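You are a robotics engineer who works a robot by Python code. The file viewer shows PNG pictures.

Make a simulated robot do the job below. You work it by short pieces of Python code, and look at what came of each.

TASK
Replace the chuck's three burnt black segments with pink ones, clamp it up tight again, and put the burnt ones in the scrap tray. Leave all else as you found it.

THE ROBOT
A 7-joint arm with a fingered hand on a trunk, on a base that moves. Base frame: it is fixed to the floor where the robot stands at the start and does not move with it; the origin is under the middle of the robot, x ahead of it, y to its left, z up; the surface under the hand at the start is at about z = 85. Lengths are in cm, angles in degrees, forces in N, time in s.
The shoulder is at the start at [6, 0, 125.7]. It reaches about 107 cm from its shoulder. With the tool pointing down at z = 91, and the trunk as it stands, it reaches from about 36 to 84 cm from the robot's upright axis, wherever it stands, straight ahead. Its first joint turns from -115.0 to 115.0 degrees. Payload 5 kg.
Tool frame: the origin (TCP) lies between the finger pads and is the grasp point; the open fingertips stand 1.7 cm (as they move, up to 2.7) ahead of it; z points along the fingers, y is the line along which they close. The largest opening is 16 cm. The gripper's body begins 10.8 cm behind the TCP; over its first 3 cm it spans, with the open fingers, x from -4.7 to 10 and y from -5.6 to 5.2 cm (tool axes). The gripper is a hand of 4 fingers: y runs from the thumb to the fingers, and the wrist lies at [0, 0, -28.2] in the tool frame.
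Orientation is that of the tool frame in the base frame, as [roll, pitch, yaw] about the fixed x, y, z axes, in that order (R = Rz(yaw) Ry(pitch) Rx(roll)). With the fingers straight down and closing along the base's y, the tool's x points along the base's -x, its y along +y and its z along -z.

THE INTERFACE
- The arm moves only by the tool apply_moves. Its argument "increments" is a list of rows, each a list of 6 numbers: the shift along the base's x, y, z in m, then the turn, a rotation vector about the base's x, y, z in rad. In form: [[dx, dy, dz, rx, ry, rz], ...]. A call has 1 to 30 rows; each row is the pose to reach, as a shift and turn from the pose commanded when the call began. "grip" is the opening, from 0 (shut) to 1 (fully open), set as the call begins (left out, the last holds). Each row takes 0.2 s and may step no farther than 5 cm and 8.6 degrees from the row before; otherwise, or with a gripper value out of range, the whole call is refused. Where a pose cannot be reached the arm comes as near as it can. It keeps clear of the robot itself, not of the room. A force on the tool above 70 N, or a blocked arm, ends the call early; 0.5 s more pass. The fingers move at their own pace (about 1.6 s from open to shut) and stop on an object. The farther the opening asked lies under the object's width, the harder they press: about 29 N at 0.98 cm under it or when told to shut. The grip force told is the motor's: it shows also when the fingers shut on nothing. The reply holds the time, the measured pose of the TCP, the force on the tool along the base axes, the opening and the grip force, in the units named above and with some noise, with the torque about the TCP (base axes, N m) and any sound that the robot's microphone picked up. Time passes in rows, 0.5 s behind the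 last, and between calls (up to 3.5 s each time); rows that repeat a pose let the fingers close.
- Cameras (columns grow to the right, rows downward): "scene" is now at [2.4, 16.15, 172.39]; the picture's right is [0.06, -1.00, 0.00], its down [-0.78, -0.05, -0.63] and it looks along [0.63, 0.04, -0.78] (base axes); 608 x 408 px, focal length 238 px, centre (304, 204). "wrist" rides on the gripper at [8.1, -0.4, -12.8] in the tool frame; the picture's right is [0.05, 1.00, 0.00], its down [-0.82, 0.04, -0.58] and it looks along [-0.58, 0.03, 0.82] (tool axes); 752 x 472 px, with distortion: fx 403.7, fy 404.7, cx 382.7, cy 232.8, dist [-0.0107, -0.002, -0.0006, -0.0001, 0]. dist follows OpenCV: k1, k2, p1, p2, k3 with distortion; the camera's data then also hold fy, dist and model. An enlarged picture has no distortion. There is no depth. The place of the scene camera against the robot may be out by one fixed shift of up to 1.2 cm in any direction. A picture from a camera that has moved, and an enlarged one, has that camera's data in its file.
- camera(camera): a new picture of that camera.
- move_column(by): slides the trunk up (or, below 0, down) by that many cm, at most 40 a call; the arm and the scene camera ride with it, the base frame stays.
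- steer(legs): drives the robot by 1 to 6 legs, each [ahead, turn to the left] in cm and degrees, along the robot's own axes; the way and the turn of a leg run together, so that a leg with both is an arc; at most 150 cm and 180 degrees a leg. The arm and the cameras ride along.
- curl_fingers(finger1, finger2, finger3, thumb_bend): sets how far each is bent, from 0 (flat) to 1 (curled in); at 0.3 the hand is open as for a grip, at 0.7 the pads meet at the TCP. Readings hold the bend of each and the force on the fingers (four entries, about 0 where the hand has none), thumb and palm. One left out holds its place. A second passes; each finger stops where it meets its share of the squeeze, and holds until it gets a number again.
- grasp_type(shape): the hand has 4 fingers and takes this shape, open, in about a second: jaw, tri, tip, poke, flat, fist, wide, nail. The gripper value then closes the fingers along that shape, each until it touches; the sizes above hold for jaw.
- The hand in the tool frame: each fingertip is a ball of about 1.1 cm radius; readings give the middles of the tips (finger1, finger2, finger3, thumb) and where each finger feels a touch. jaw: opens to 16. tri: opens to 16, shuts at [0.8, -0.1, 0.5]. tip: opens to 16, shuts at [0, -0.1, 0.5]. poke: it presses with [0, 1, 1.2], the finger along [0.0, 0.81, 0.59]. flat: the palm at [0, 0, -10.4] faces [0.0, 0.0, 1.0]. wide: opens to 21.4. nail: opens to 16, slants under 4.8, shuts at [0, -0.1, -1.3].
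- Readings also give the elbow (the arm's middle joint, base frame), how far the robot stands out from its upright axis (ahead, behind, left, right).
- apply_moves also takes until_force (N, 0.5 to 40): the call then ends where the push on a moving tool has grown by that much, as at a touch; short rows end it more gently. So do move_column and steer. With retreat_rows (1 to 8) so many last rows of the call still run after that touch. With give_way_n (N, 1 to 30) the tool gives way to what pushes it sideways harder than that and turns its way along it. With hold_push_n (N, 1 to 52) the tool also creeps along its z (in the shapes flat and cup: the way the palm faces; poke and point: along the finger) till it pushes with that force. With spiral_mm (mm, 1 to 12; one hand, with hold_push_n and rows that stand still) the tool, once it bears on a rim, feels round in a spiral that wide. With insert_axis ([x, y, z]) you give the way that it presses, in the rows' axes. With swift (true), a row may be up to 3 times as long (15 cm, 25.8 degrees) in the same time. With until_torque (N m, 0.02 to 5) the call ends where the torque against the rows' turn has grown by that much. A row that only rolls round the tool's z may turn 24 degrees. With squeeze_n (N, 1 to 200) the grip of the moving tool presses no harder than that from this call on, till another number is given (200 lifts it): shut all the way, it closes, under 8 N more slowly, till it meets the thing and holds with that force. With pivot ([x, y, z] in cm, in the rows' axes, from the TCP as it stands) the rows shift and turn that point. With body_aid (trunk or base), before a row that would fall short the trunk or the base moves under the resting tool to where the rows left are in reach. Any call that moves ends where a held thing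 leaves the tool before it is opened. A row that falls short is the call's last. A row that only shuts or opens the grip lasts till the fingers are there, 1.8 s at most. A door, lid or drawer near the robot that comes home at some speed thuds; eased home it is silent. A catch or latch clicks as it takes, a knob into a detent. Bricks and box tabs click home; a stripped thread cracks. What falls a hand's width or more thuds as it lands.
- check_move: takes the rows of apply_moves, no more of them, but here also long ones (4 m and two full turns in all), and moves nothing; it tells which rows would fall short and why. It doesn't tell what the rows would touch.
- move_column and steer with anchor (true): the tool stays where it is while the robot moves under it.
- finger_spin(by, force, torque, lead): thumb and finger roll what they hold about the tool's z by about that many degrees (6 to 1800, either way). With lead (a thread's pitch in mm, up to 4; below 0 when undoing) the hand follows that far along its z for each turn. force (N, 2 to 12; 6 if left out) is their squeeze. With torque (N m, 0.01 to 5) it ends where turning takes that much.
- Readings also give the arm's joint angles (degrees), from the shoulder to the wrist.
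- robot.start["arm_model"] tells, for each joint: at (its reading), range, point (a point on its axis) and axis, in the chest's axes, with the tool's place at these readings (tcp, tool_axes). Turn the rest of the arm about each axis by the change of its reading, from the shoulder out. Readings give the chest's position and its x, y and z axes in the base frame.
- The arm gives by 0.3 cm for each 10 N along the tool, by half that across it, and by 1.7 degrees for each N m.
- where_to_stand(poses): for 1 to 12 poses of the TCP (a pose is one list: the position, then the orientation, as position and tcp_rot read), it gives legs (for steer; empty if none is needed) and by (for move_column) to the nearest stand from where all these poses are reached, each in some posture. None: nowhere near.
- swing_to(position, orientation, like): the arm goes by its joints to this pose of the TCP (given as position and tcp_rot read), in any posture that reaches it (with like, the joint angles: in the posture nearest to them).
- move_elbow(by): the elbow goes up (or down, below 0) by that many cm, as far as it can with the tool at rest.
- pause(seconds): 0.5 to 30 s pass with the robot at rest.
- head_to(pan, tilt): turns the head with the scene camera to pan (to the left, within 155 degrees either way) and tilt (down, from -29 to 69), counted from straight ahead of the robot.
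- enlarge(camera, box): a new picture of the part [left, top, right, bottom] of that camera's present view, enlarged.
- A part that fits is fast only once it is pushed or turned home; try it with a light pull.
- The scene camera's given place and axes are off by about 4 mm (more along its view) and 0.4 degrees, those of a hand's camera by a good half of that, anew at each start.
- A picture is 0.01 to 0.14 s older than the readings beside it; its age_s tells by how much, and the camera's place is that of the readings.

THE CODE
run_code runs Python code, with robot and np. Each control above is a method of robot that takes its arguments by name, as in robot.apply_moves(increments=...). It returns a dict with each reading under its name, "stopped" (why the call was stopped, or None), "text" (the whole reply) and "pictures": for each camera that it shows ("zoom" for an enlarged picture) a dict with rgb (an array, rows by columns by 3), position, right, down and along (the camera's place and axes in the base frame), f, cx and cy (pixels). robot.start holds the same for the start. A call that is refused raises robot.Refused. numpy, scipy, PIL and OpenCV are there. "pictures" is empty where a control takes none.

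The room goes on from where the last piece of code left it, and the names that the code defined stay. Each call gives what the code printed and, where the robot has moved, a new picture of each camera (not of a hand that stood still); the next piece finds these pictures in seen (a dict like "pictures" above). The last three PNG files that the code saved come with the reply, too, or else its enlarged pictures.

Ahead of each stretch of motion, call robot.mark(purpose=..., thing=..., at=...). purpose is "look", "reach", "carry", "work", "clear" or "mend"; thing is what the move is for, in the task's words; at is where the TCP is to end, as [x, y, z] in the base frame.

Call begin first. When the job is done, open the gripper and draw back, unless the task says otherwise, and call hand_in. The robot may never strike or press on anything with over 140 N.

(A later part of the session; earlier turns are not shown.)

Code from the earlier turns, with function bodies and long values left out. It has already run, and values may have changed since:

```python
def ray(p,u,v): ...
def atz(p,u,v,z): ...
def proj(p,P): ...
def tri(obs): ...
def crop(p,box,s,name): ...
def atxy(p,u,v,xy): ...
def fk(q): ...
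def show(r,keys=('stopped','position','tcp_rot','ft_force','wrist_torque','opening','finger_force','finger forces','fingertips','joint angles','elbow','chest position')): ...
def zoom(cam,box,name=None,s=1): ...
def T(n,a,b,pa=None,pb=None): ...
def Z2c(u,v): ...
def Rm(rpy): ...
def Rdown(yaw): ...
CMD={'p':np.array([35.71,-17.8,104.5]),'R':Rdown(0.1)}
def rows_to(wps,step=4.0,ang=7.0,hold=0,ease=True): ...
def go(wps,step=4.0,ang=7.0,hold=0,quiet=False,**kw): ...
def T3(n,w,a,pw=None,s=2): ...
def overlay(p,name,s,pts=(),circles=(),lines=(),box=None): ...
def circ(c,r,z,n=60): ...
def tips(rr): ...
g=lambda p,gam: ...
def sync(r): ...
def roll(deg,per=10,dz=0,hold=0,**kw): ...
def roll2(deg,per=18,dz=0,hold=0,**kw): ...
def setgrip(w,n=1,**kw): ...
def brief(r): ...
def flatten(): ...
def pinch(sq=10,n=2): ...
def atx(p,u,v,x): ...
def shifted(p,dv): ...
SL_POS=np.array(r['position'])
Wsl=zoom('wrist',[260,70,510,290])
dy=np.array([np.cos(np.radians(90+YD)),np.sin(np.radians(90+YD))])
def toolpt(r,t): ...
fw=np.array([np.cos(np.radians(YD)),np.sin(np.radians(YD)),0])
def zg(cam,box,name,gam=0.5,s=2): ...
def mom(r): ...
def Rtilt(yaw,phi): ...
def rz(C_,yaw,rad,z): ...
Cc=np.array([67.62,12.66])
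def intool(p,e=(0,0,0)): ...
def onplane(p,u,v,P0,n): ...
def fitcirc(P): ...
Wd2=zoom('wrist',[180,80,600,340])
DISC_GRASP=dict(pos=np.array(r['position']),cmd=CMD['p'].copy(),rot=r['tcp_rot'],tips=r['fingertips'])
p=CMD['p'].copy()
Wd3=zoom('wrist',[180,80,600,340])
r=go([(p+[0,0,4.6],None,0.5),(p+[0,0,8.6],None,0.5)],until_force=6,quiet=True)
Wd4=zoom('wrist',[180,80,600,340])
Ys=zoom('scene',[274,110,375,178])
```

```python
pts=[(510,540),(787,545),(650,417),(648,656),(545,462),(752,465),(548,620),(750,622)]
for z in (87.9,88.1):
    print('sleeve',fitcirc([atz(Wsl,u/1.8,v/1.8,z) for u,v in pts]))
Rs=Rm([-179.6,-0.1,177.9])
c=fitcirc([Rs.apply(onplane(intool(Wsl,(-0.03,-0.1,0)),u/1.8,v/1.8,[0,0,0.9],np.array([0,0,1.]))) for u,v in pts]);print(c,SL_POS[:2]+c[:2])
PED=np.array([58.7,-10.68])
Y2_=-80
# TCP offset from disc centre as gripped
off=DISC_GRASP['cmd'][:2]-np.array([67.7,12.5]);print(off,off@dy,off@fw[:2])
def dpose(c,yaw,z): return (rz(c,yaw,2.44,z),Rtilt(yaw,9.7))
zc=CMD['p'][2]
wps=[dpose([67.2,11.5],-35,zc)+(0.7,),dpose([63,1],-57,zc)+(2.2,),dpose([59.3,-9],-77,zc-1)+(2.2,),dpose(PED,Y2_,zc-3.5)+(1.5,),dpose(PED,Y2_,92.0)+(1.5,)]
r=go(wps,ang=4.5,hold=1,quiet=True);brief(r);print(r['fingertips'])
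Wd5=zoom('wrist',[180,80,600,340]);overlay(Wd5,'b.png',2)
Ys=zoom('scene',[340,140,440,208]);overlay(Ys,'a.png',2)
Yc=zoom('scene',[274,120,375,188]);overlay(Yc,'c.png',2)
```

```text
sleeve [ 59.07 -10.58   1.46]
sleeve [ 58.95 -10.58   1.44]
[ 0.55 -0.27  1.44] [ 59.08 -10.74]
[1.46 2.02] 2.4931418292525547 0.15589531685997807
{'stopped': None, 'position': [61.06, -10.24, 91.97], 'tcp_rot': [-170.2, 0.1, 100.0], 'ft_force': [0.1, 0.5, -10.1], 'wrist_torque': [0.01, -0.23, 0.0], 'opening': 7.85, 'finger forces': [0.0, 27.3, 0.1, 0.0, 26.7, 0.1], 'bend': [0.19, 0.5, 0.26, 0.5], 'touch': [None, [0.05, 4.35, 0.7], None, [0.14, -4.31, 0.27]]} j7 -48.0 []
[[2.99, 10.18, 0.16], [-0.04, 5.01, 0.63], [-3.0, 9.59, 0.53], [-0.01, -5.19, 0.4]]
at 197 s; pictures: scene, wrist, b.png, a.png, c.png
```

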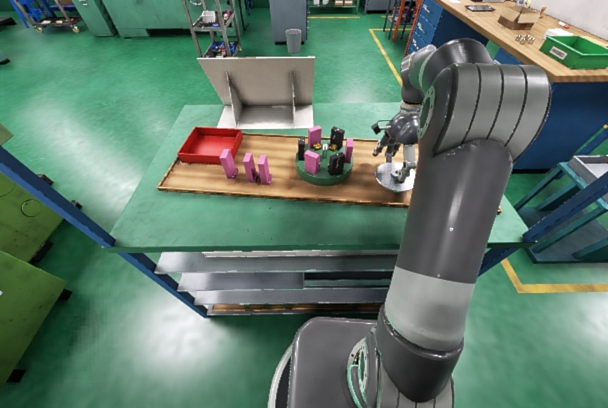

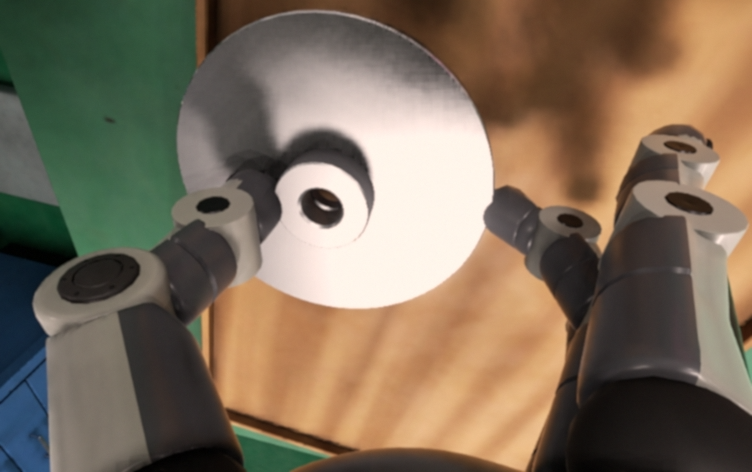

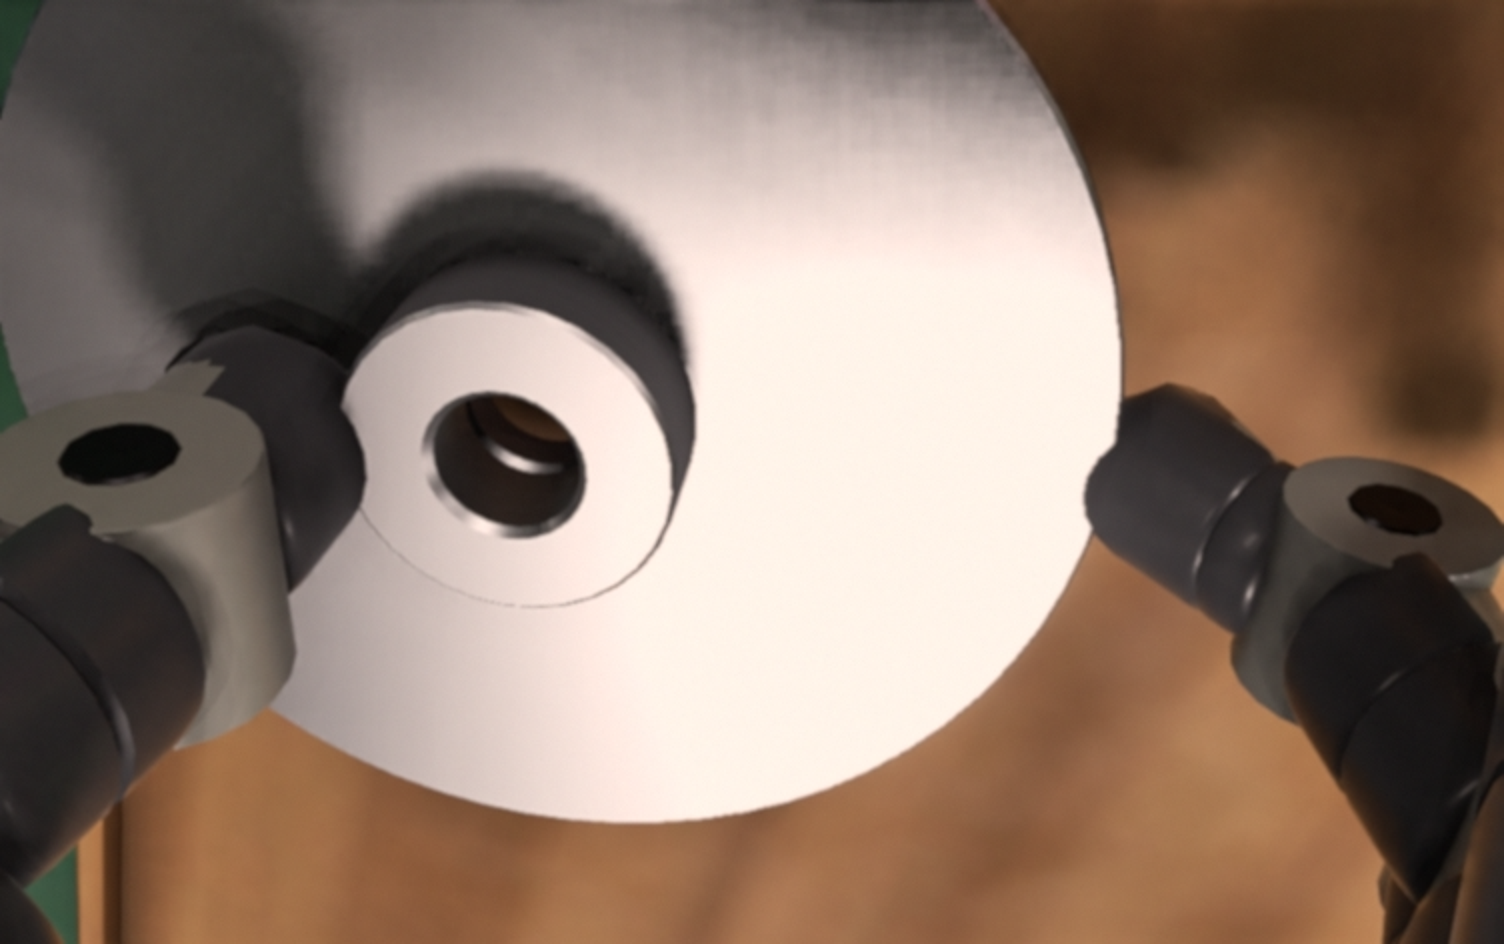

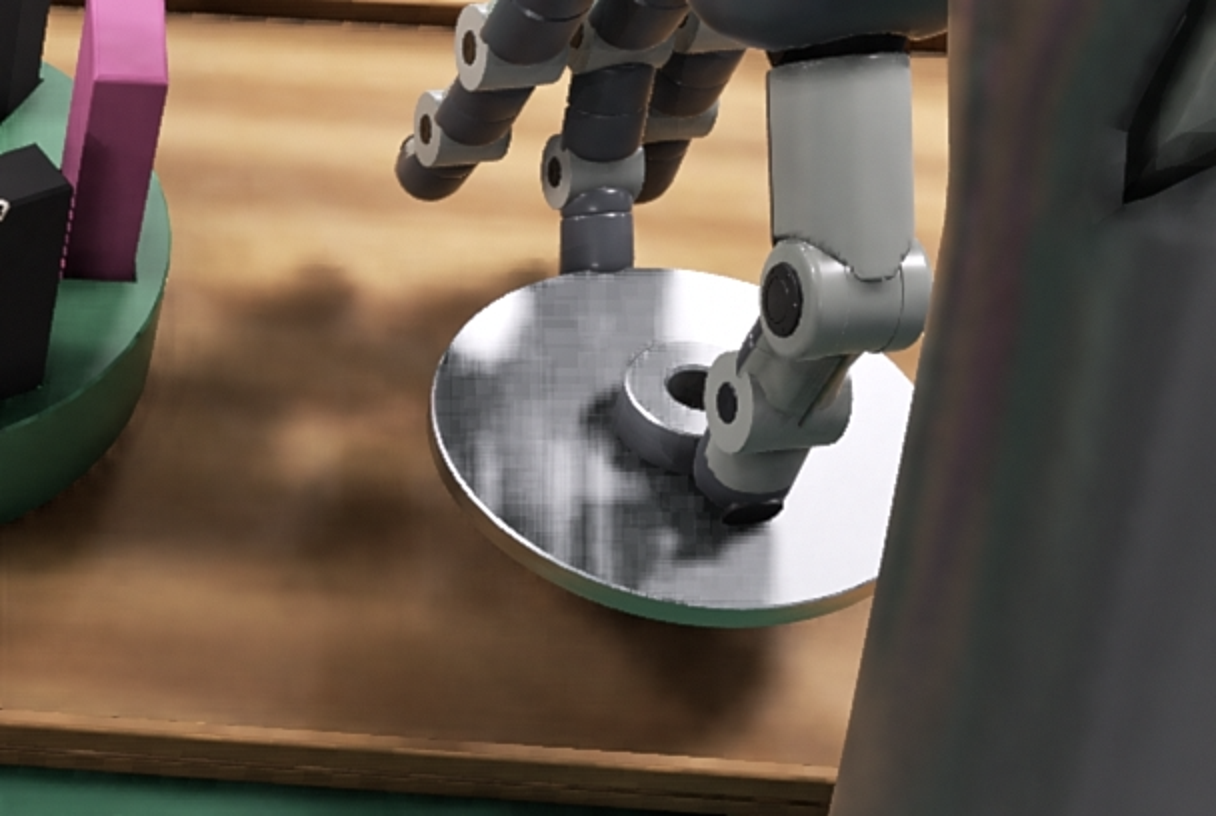

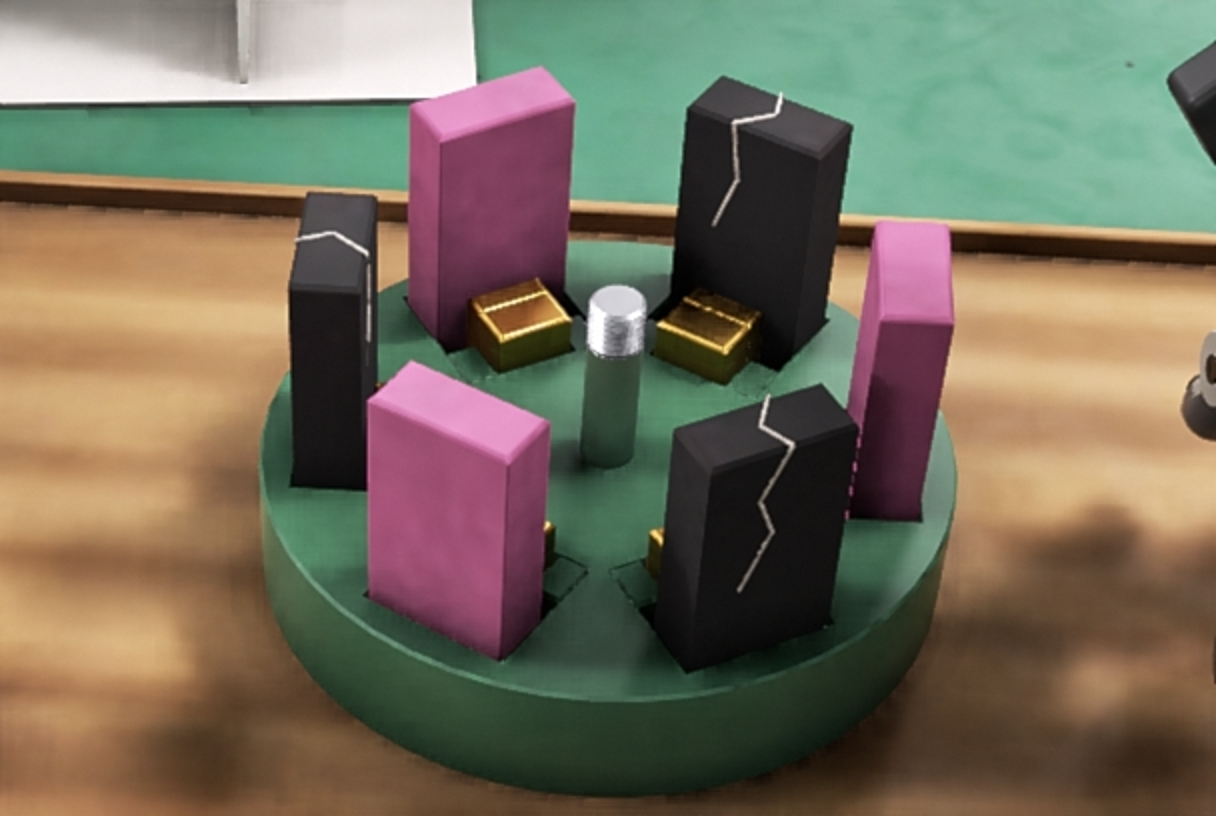

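```python
p=CMD['p']+[0.17,-0.05,0]
r=go([([p[0],p[1],90.2],None,0.9),([p[0],p[1],88.8],None,0.2)],until_force=6,quiet=True);brief(r)
r=robot.pause(seconds=0.5);brief(r)
Wd6=zoom('wrist',[180,80,600,340]);overlay(Wd6,'b.png',2)
```

```text
{'stopped': "stopped in row 8: the force on the tool changed by as much as was asked; the commanded pose now lies on the row's line, as far along as the tool got", 'position': [61.4, -10.44, 89.99], 'tcp_rot': [-170.1, 0.1, 100.0], 'ft_force': [0.0, 0.1, -6.5], 'wrist_torque': [0.05, -0.22, 0.02], 'opening': 7.83, 'finger forces': [0.1, 27.5, 0.0, 0.0, 27.4, 0.0], 'bend': [0.19, 0.5, 0.27, 0.5], 'touch': [None, [0.11, 4.28, 0.7], None, [0.12, -4.32, 0.35]]} j7 -46.7 []
{'stopped': None, 'position': [61.4, -10.44, 89.99], 'tcp_rot': [-170.2, 0.1, 100.0], 'mean force': [-0.32, 0.14, -7.07], 'ft_force': [-1.1, 0.0, -7.1], 'wrist_torque': [0.01, -0.21, 0.01], 'opening': 7.83, 'finger forces': [0.1, 27.5, 0.0, 0.0, 27.3, 0.1], 'bend': [0.19, 0.5, 0.27, 0.5], 'touch': [None, [0.06, 4.3, 0.7], None, [0.08, -4.35, 0.3]]} j7 -46.7 []
at 199 s; pictures: scene, wrist, b.png
```

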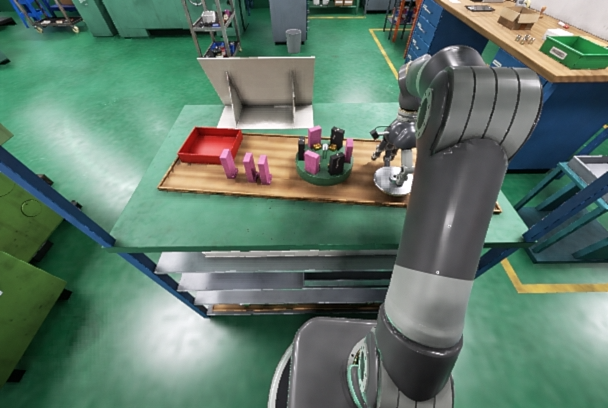

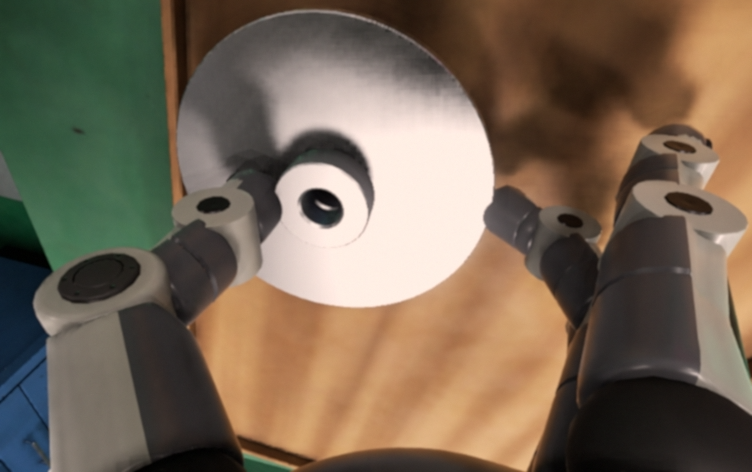

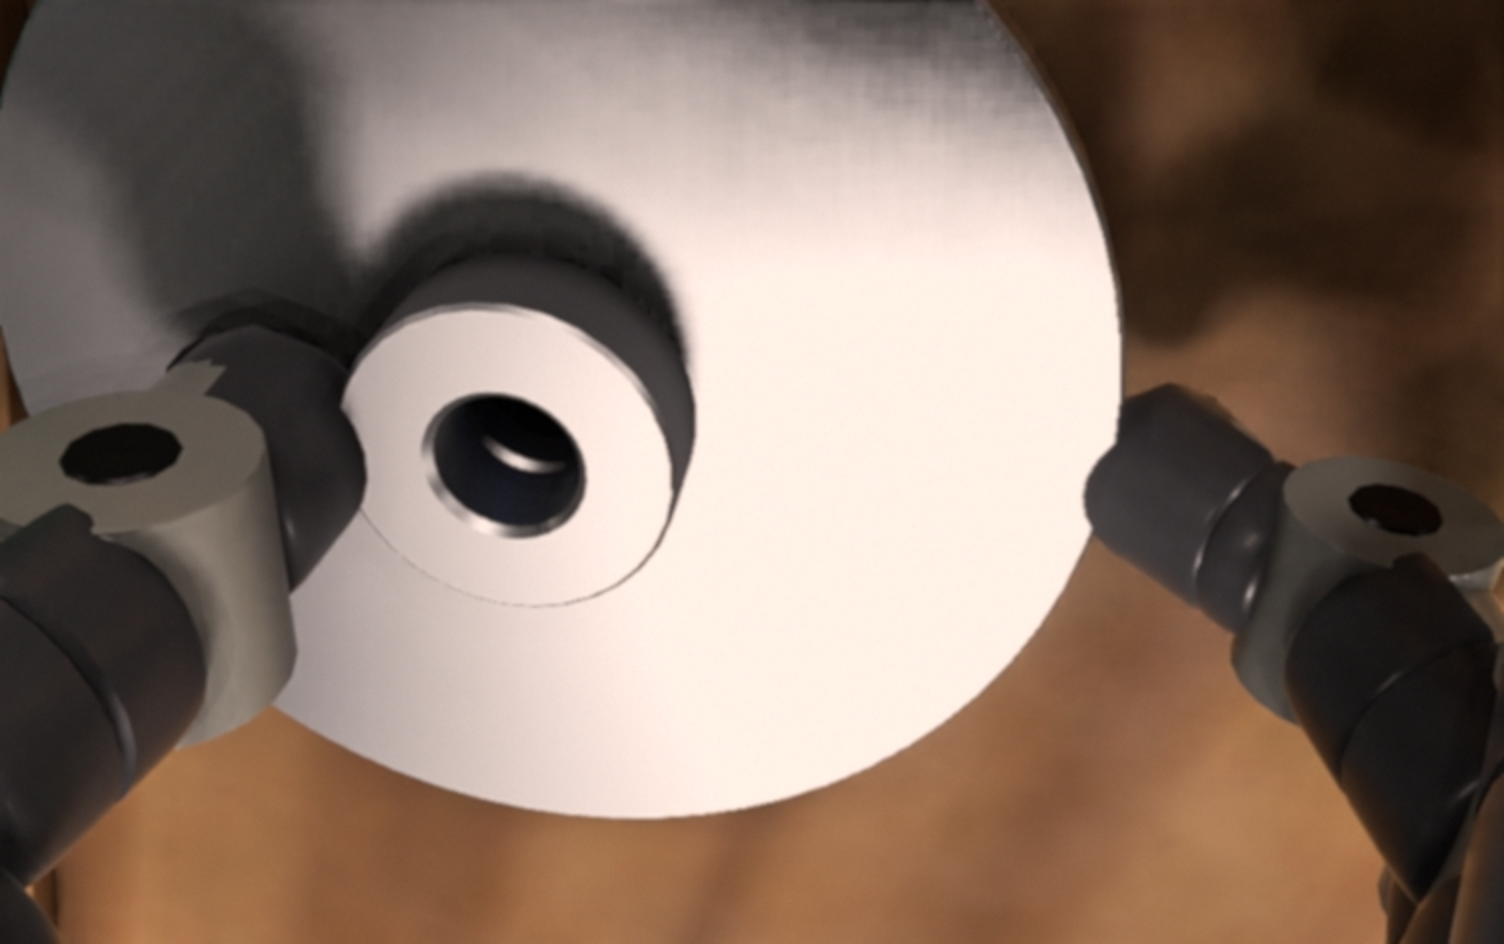

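```python
CMD['R']=Rtilt(Y2_,9.7)
r=go([(CMD['p']-[0,0,0.22],None,0.12)],hold=2,quiet=True);brief(r)
if abs(r['mean force'][2])<3.5:
    DISC_DOWN=dict(pos=np.array(r['position']),rot=r['tcp_rot'])
    robot.mark(purpose='clear',thing="chuck's clamp disc",at=[61.4,-10.4,94])
    r=setgrip(8.2,n=2,squeeze_n=6);brief(r)
    r=setgrip(9.8,n=2);brief(r)
    Wd7=zoom('wrist',[180,80,600,340]);overlay(Wd7,'b.png',2)
    Ys=zoom('scene',[340,140,440,208]);overlay(Ys,'a.png',2)
```

```text
{'stopped': None, 'position': [61.31, -10.31, 89.79], 'tcp_rot': [-170.2, 0.1, 100.0], 'mean force': [0.39, 0.2, -1.88], 'ft_force': [2.2, 0.6, -0.7], 'wrist_torque': [0.02, -0.2, 0.02], 'opening': 7.85, 'finger forces': [0.0, 28.2, 0.1, 0.0, 28.0, 0.1], 'bend': [0.19, 0.5, 0.27, 0.5], 'touch': [None, [0.1, 4.34, 0.64], None, [0.08, -4.44, 0.15]]} j7 -46.6 []
{'stopped': None, 'position': [61.21, -10.32, 89.92], 'tcp_rot': [-170.3, 0.1, 100.0], 'mean force': [0.29, -0.28, -2.61], 'ft_force': [-0.2, -0.4, 0.2], 'wrist_torque': [0.0, -0.06, 0.01], 'opening': 8.51, 'finger forces': [0.1, 1.3, 0.1, 0.1, 1.3, 0.0], 'bend': [0.14, 0.49, 0.21, 0.48], 'touch': [None, [0.1, 4.27, 0.72], None, [0.22, -4.33, 0.3]]} j7 -46.7 []
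{'stopped': None, 'position': [61.2, -10.3, 89.89], 'tcp_rot': [-170.2, 0.1, 100.0], 'mean force': [0.21, -0.26, 0.31], 'ft_force': [0.3, -0.1, -0.6], 'wrist_torque': [-0.02, 0.03, 0.02], 'opening': 9.77, 'finger forces': [0.0, 0.1, 0.0, 0.0, 0.0, 0.1], 'bend': [0.02, 0.46, 0.01, 0.46]} j7 -46.7 []
at 203 s; pictures: scene, wrist, b.png, a.png
```

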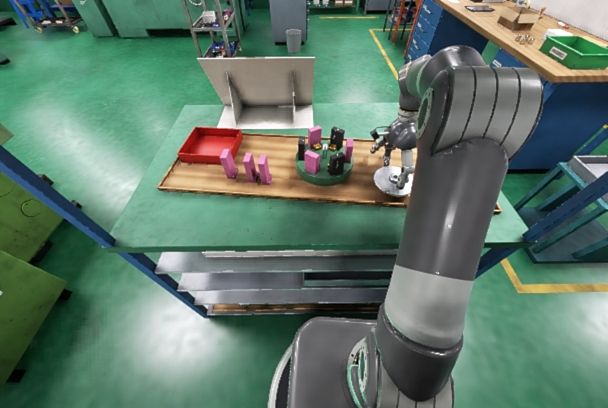

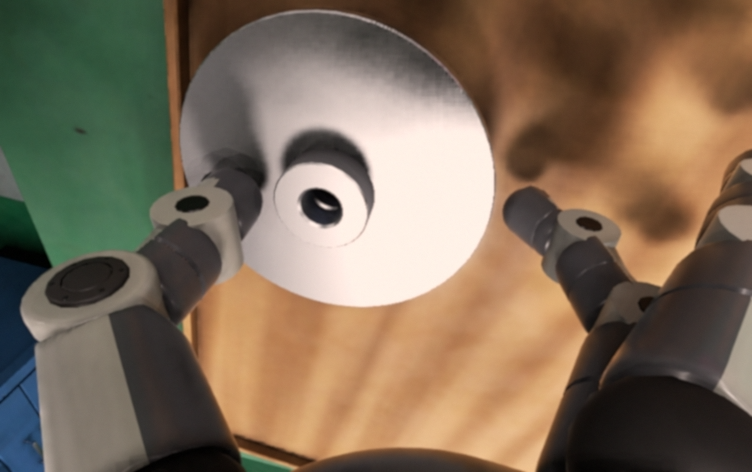

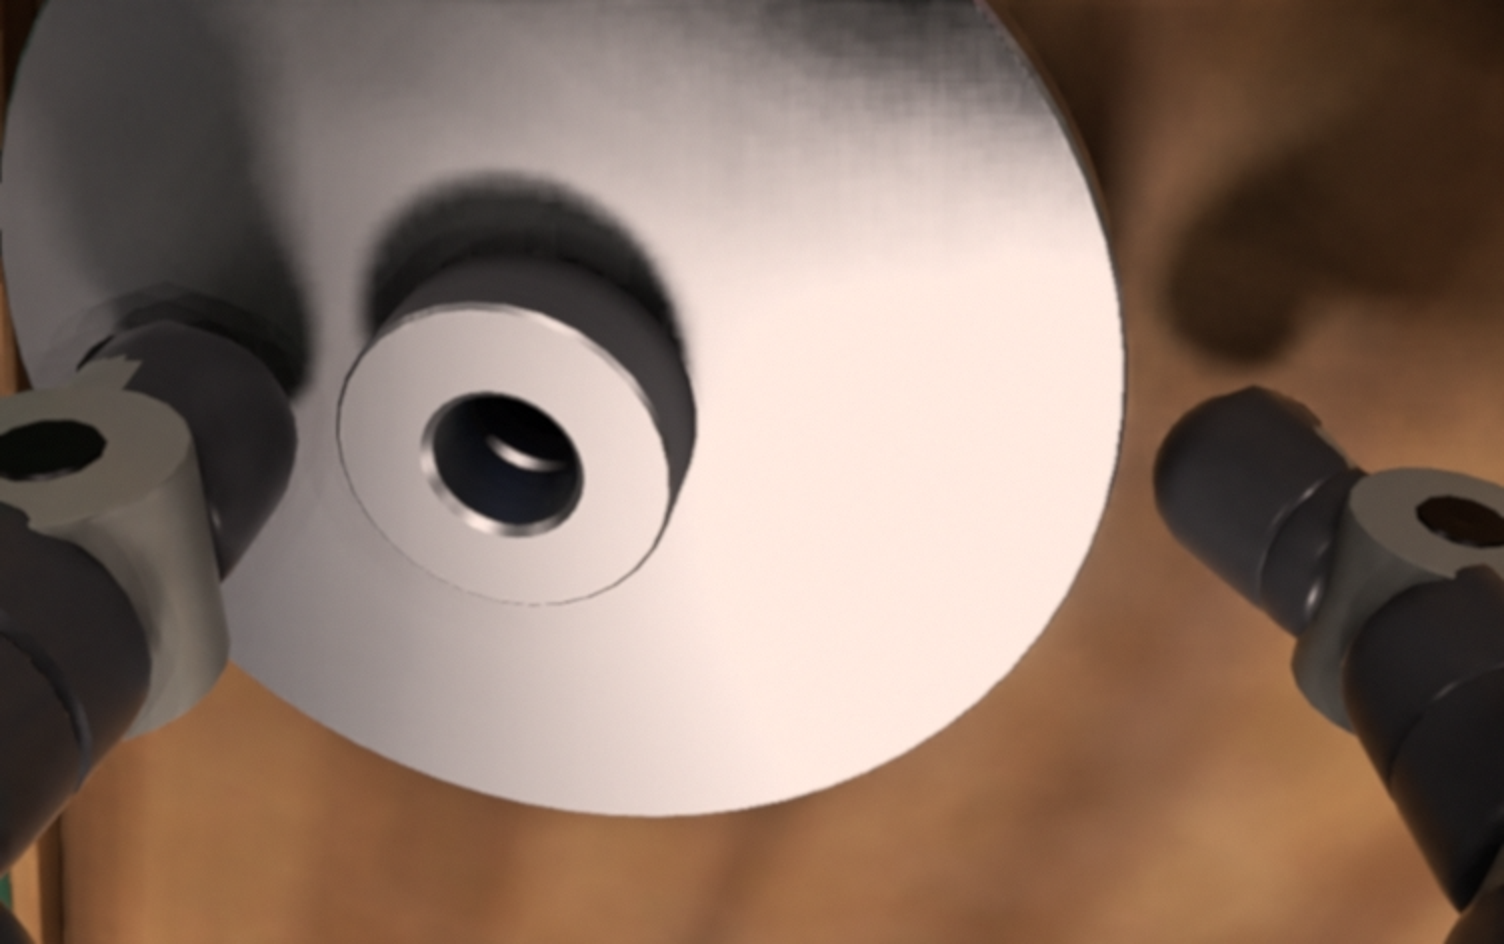

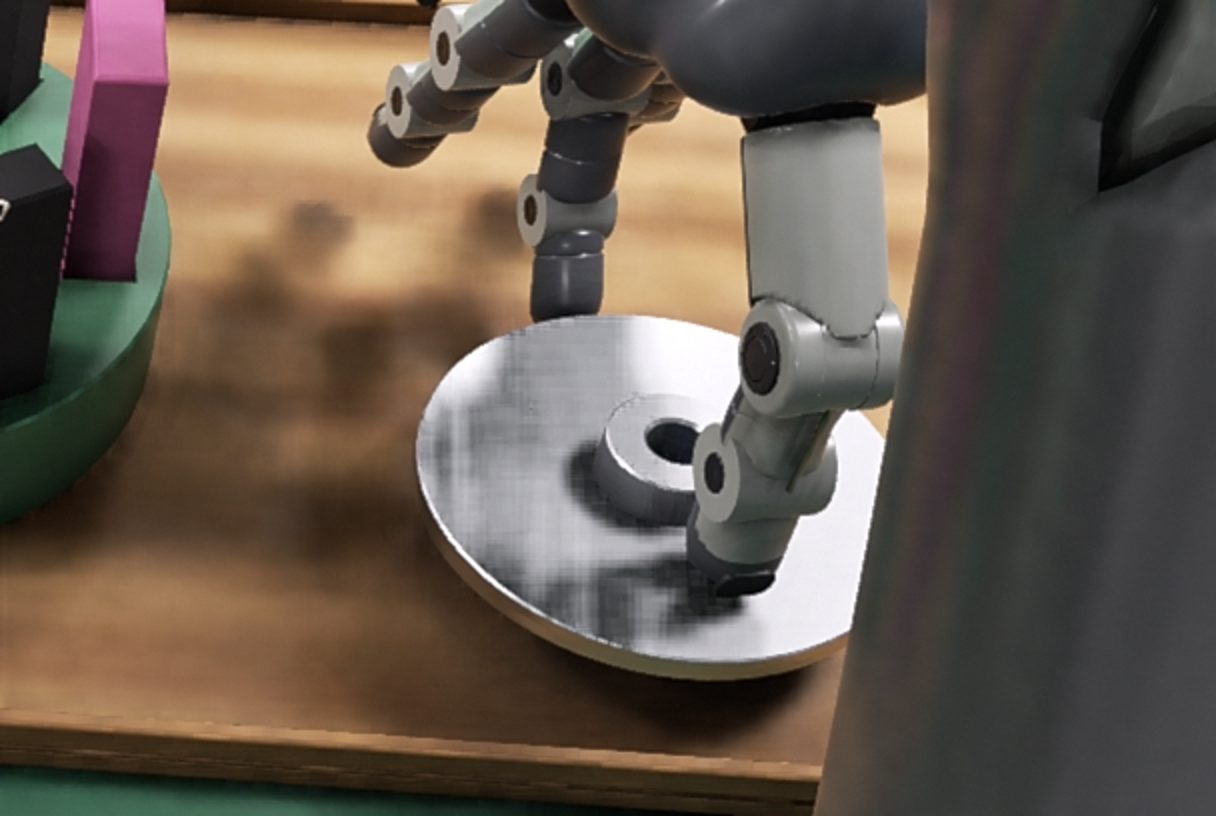

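```python
DISC_DOWN=dict(pos=np.array(r['position']),rot=r['tcp_rot'],img=Wd7)
sync(r);CMD['R']=Rtilt(Y2_,9.7)
Cc=np.array([67.66,12.5])
YL=-2.3
p=CMD['p'].copy()
robot.mark(purpose='reach',thing="left burnt segment and its clamp",at=list(rz(Cc,YL,8.3,91.6)))
r=go([(p+[0.1,0,3],None,1.5),([62,-7,98],Rtilt(-65,5)),([64,5,101],Rtilt(-35,2)),([66.3,18.5,101],Rdown(YL))],ang=7,grip=9/16,hold=1,quiet=True);brief(r)
Wc0=robot.camera(camera='wrist')['pictures']['wrist']
Wc1=zg('wrist',[200,50,480,260],'a.png',0.6,2)
Wc2=zg('wrist',[330,110,450,200],'b.png',0.5,2)
Yc2=zg('scene',[295,130,355,170],'c.png',0.7,2)
```

```text
{'stopped': None, 'position': [66.27, 18.57, 100.95], 'tcp_rot': [179.9, 0.1, 177.7], 'ft_force': [-0.1, 0.7, -0.8], 'wrist_torque': [0.0, 0.04, -0.01], 'opening': 9.01, 'finger forces': [0.1, 0.0, 0.1, 0.0, 0.0, 0.0], 'bend': [0.01, 0.48, 0.02, 0.48]} j7 -98.0 []
at 207 s; pictures: scene, wrist, a.png, b.png, c.png
```

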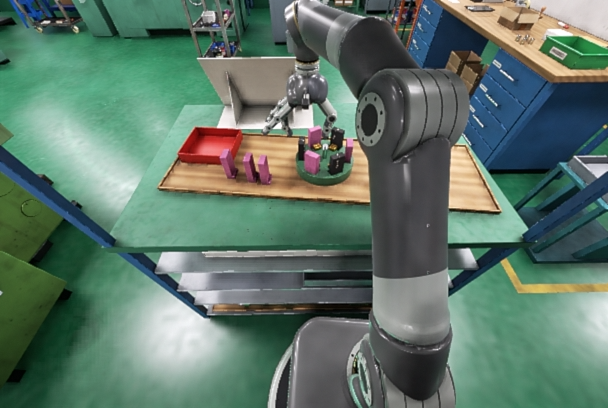

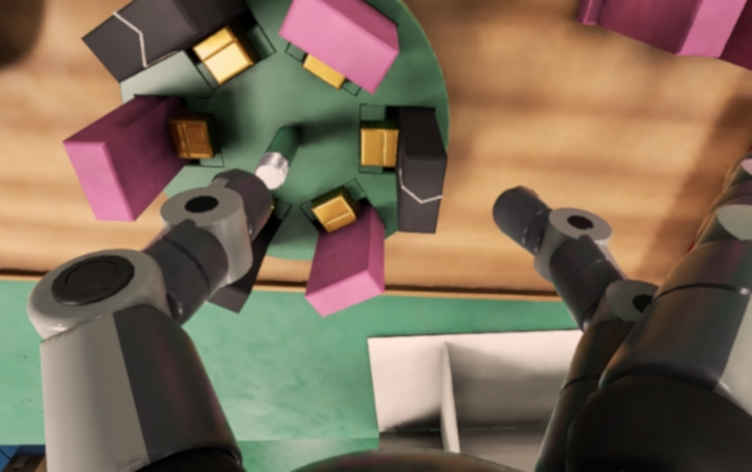

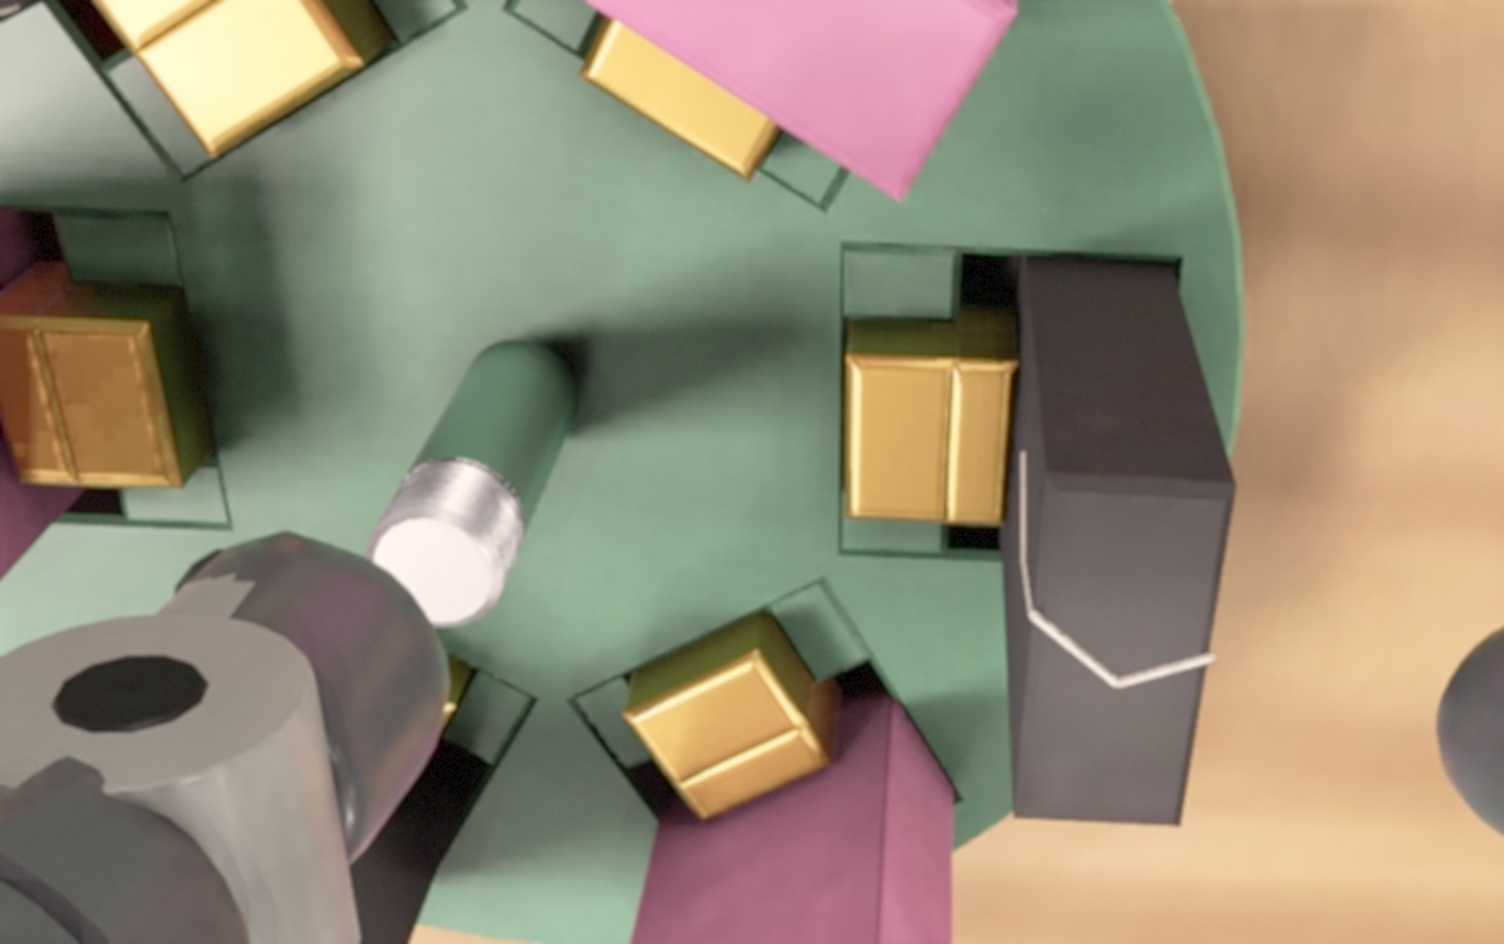

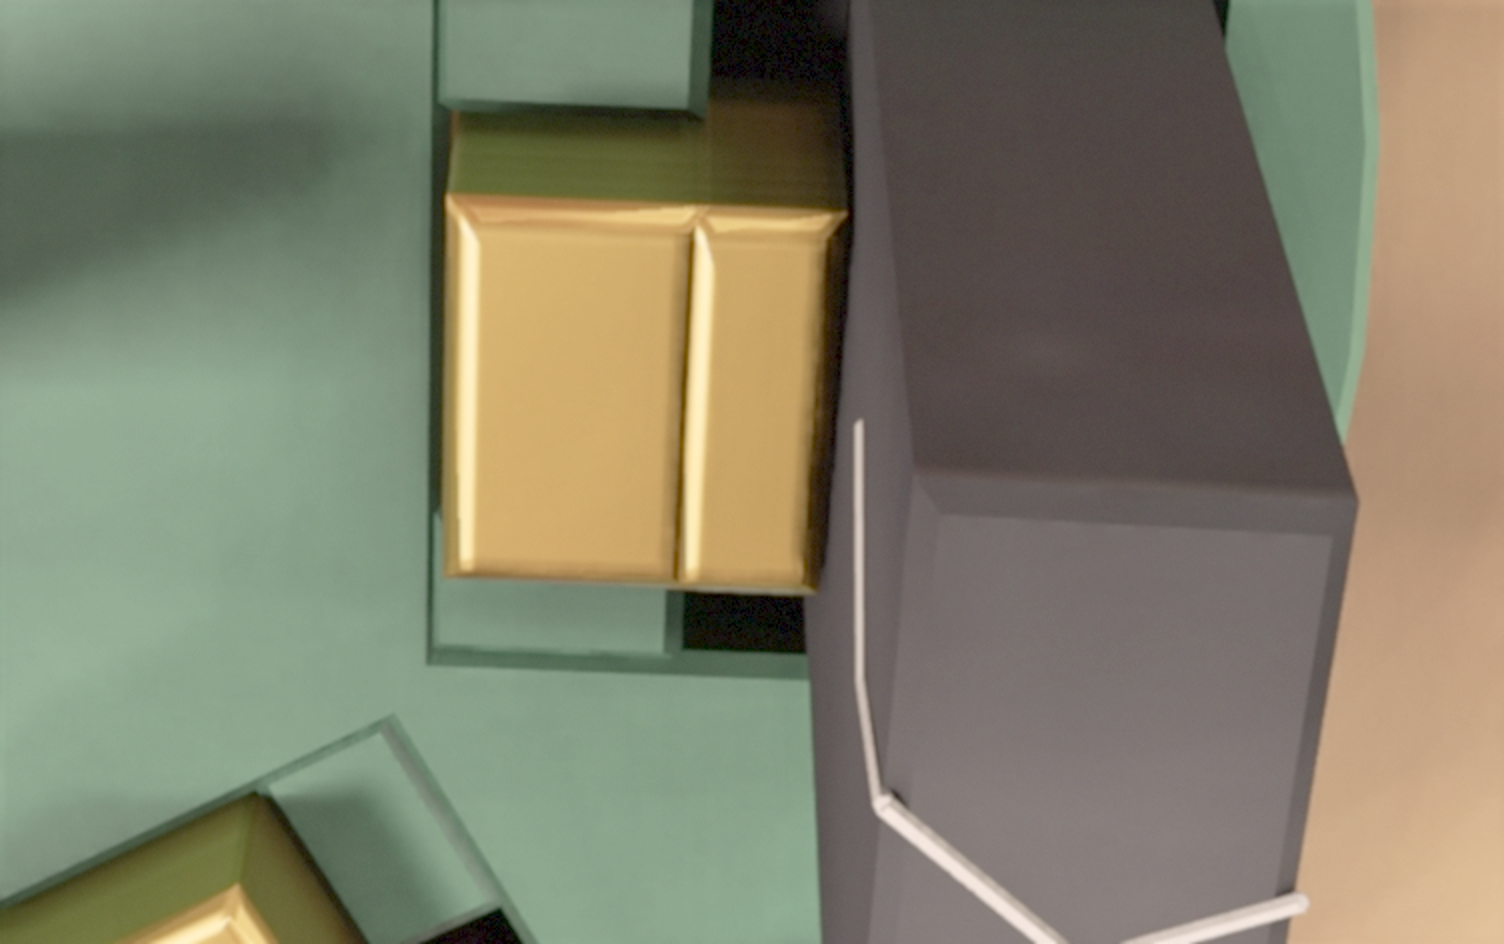

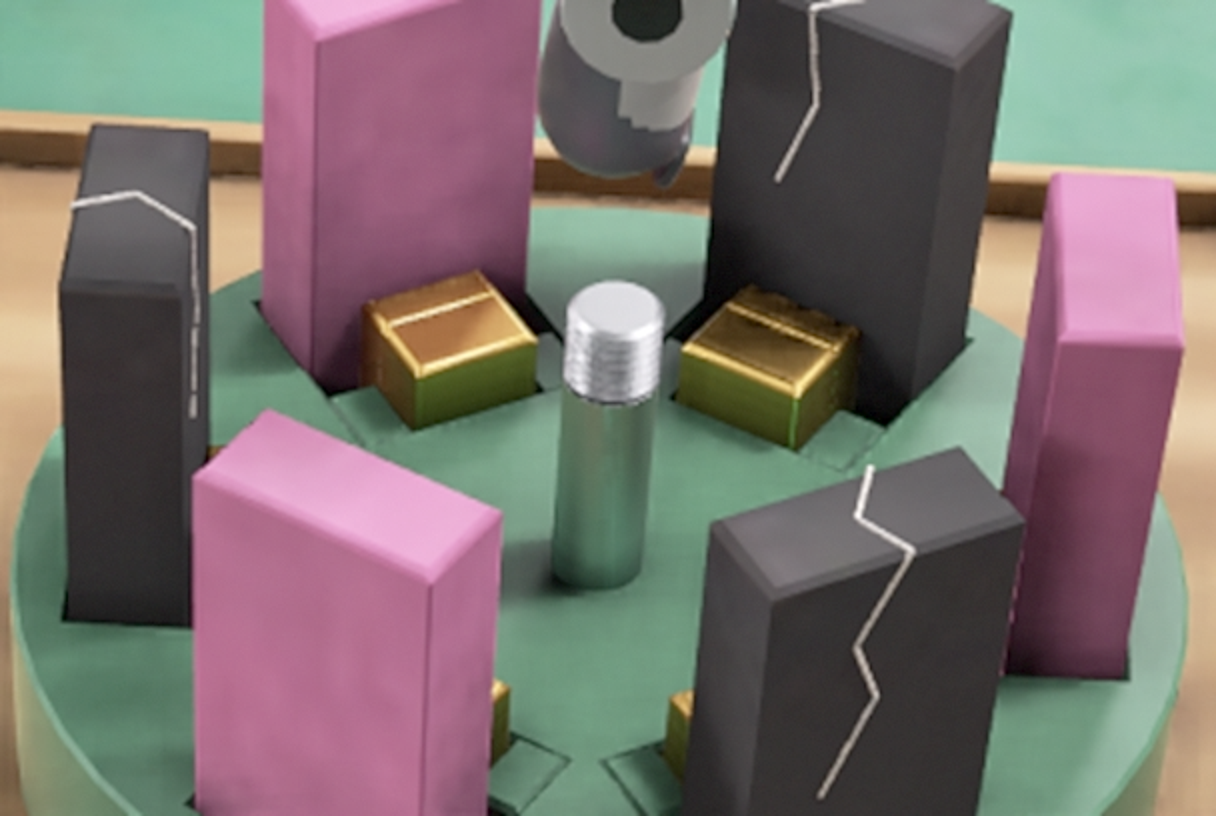

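```python
EW=np.array([-0.03,-0.1,0])   # wrist camera correction in the tool frame
def wfix(p,r):
    return shifted(p,Rm(r['tcp_rot']).apply(EW))
q=wfix(Wc1,r)
def loc(P,C_=None,ang=87.7):
    C_=Cc if C_ is None else C_
    a=np.radians(ang);d=P[:2]-C_[:2];return np.round([d@[np.cos(a),np.sin(a)],d@[-np.sin(a),np.cos(a)]],2)
for n,(u,v),z in [('pocket in near',(843,242),89.74),('pocket in far',(839,552),89.74),('pocket out near',(1183,258),89.74),('filler out near',(962,252),89.66),('filler dogside',(955,322),89.66),
  ('dog top in near',(845,351),91.08),('dog top out near',(1020,358),91.08),('dog top in far',(845,519),91.08),('dog top out far',(1005,526),91.08),('dog seam',(952,355),91.08),
  ('seg top out near',(1234,480),96.6),('seg top in near',(1047,470),96.6),('seg top out far',(1181,826),96.6),('seg top in far',(1013,817),96.6),
  ('opp pocket in near',(170,211),89.74),('opp pocket in far',(231,526),89.74),('Fblack pk',(185,179),89.74),('Fblack pk2',(467,8),89.74),('Fpink pk',(826,211),89.74),('Fpink pk2',(503,9),89.74),('Bpink pk',(823,578),89.74),('Bpink pk2',(570,699),89.74),('Bblack pk',(537,698),89.74),('stud top',(440,571),95.3),('rim',(1243,310),89.66)]:
    P=atz(q,u/2,v/2,z);print(n,P,loc(P))
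# thumb geometry from this picture
qt=intool(Wc0,EW)
print('thumb dist knuckle',onplane(qt,202,204,[1.38,0,0],np.array([1.,0,0])),'mid',onplane(qt,93,279,[1.55,0,0],np.array([1.,0,0])),r['fingertips'])
```

```text
pocket in near [65.75 17.06 89.74] [4.48 2.09]
pocket in far [70.3  16.9  89.74] [ 4.51 -2.46]
pocket out near [65.91 21.58 89.74] [9.   2.11]
filler out near [65.89 18.64 89.66] [6.06 2.02]
filler dogside [66.85 18.56 89.66] [6.02 1.06]
dog top in near [66.73 17.13 91.08] [4.58 1.11]
dog top out near [66.8  19.39 91.08] [6.85 1.14]
dog top in far [69.12 17.08 91.08] [ 4.63 -1.27]
dog top out far [69.2  19.27 91.08] [ 6.83 -1.27]
dog seam [66.77 18.51 91.08] [5.97 1.13]
seg top out near [65.95 21.37 96.6 ] [8.8  2.06]
seg top in near [65.86 19.45 96.6 ] [6.88 2.07]
seg top out far [70.3  21.21 96.6 ] [ 8.81 -2.29]
seg top in far [70.2  19.25 96.6 ] [ 6.85 -2.26]
opp pocket in near [65.44  8.24 89.74] [-4.35  2.04]
opp pocket in far [69.99  8.06 89.74] [-4.35 -2.5 ]
Fblack pk [65.03  8.53 89.74] [-4.07  2.47]
Fblack pk2 [62.92 12.49 89.74] [-0.2   4.74]
Fpink pk [65.34 16.84 89.74] [4.25 2.49]
Fpink pk2 [62.93 12.93 89.74] [0.24 4.75]
Bpink pk [70.73 16.66 89.74] [ 4.28 -2.91]
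Bpink pk2 [72.88 12.68 89.74] [ 0.39 -5.21]
Bblack pk [72.87 12.17 89.74] [-0.12 -5.22]
stud top [67.77 12.69 95.3 ] [ 0.2 -0.1]
rim [66.63 22.46 89.66] [9.91 1.43]
thumb dist knuckle [ 1.38 -5.69 -2.2 ] mid [ 1.55 -6.82 -5.89] [[3.0, 12.5, -1.53], [-0.02, 5.53, 0.58], [-3.01, 12.41, -1.57], [-0.04, -5.84, 0.37]]
at 207 s; pictures: none, as the robot has not moved
```

```python
Cc=np.array([67.83,12.6]);YL=-2.2
sync(r);CMD['R']=Rdown(-2.3)
r=go([(rz(Cc,YL,8.1,99.3),Rdown(YL),1.5),(rz(Cc,YL,8.1,96.5),None,1.5)],grip=7.7/16,squeeze_n=20,quiet=True)
r=go([(rz(Cc,YL,8.1,92.5),None,0.8),(rz(Cc,YL,8.1,91.5),None,0.3)],until_force=2.5,quiet=True);brief(r);print(r['fingertips'])
print([loc(t) for t in tips(r)],[np.round((t)[2],2) for t in tips(r)])
Wz=zg('wrist',[200,80,560,306],'b.png',0.7,2)
Ys=zg('scene',[274,120,355,175],'a.png',0.8,2)
```

```text
{'stopped': "stopped in row 7: the force on the tool changed by as much as was asked; the commanded pose now lies on the row's line, as far along as the tool got", 'position': [68.07, 20.62, 92.22], 'tcp_rot': [-179.9, 0.2, 177.7], 'ft_force': [-0.3, 2.0, 0.4], 'wrist_torque': [-0.08, -0.01, 0.01], 'opening': 7.6, 'finger forces': [0.1, 0.0, 0.0, 0.0, 2.3, 0.0], 'bend': [0.01, 0.51, 0.03, 0.51], 'touch': [None, None, None, [0.15, -7.41, -2.82]]} j7 -90.6 []
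[[3.03, 12.52, -1.56], [0.04, 4.93, 0.62], [-2.99, 12.25, -1.22], [0.05, -5.05, 0.44]]
[array([20.55,  3.12]), array([12.95,  0.12]), array([20.28, -2.9 ]), array([2.97, 0.13])] [np.float64(93.75), np.float64(91.59), np.float64(93.43), np.float64(91.79)]
at 211 s; pictures: scene, wrist, b.png, a.png
```

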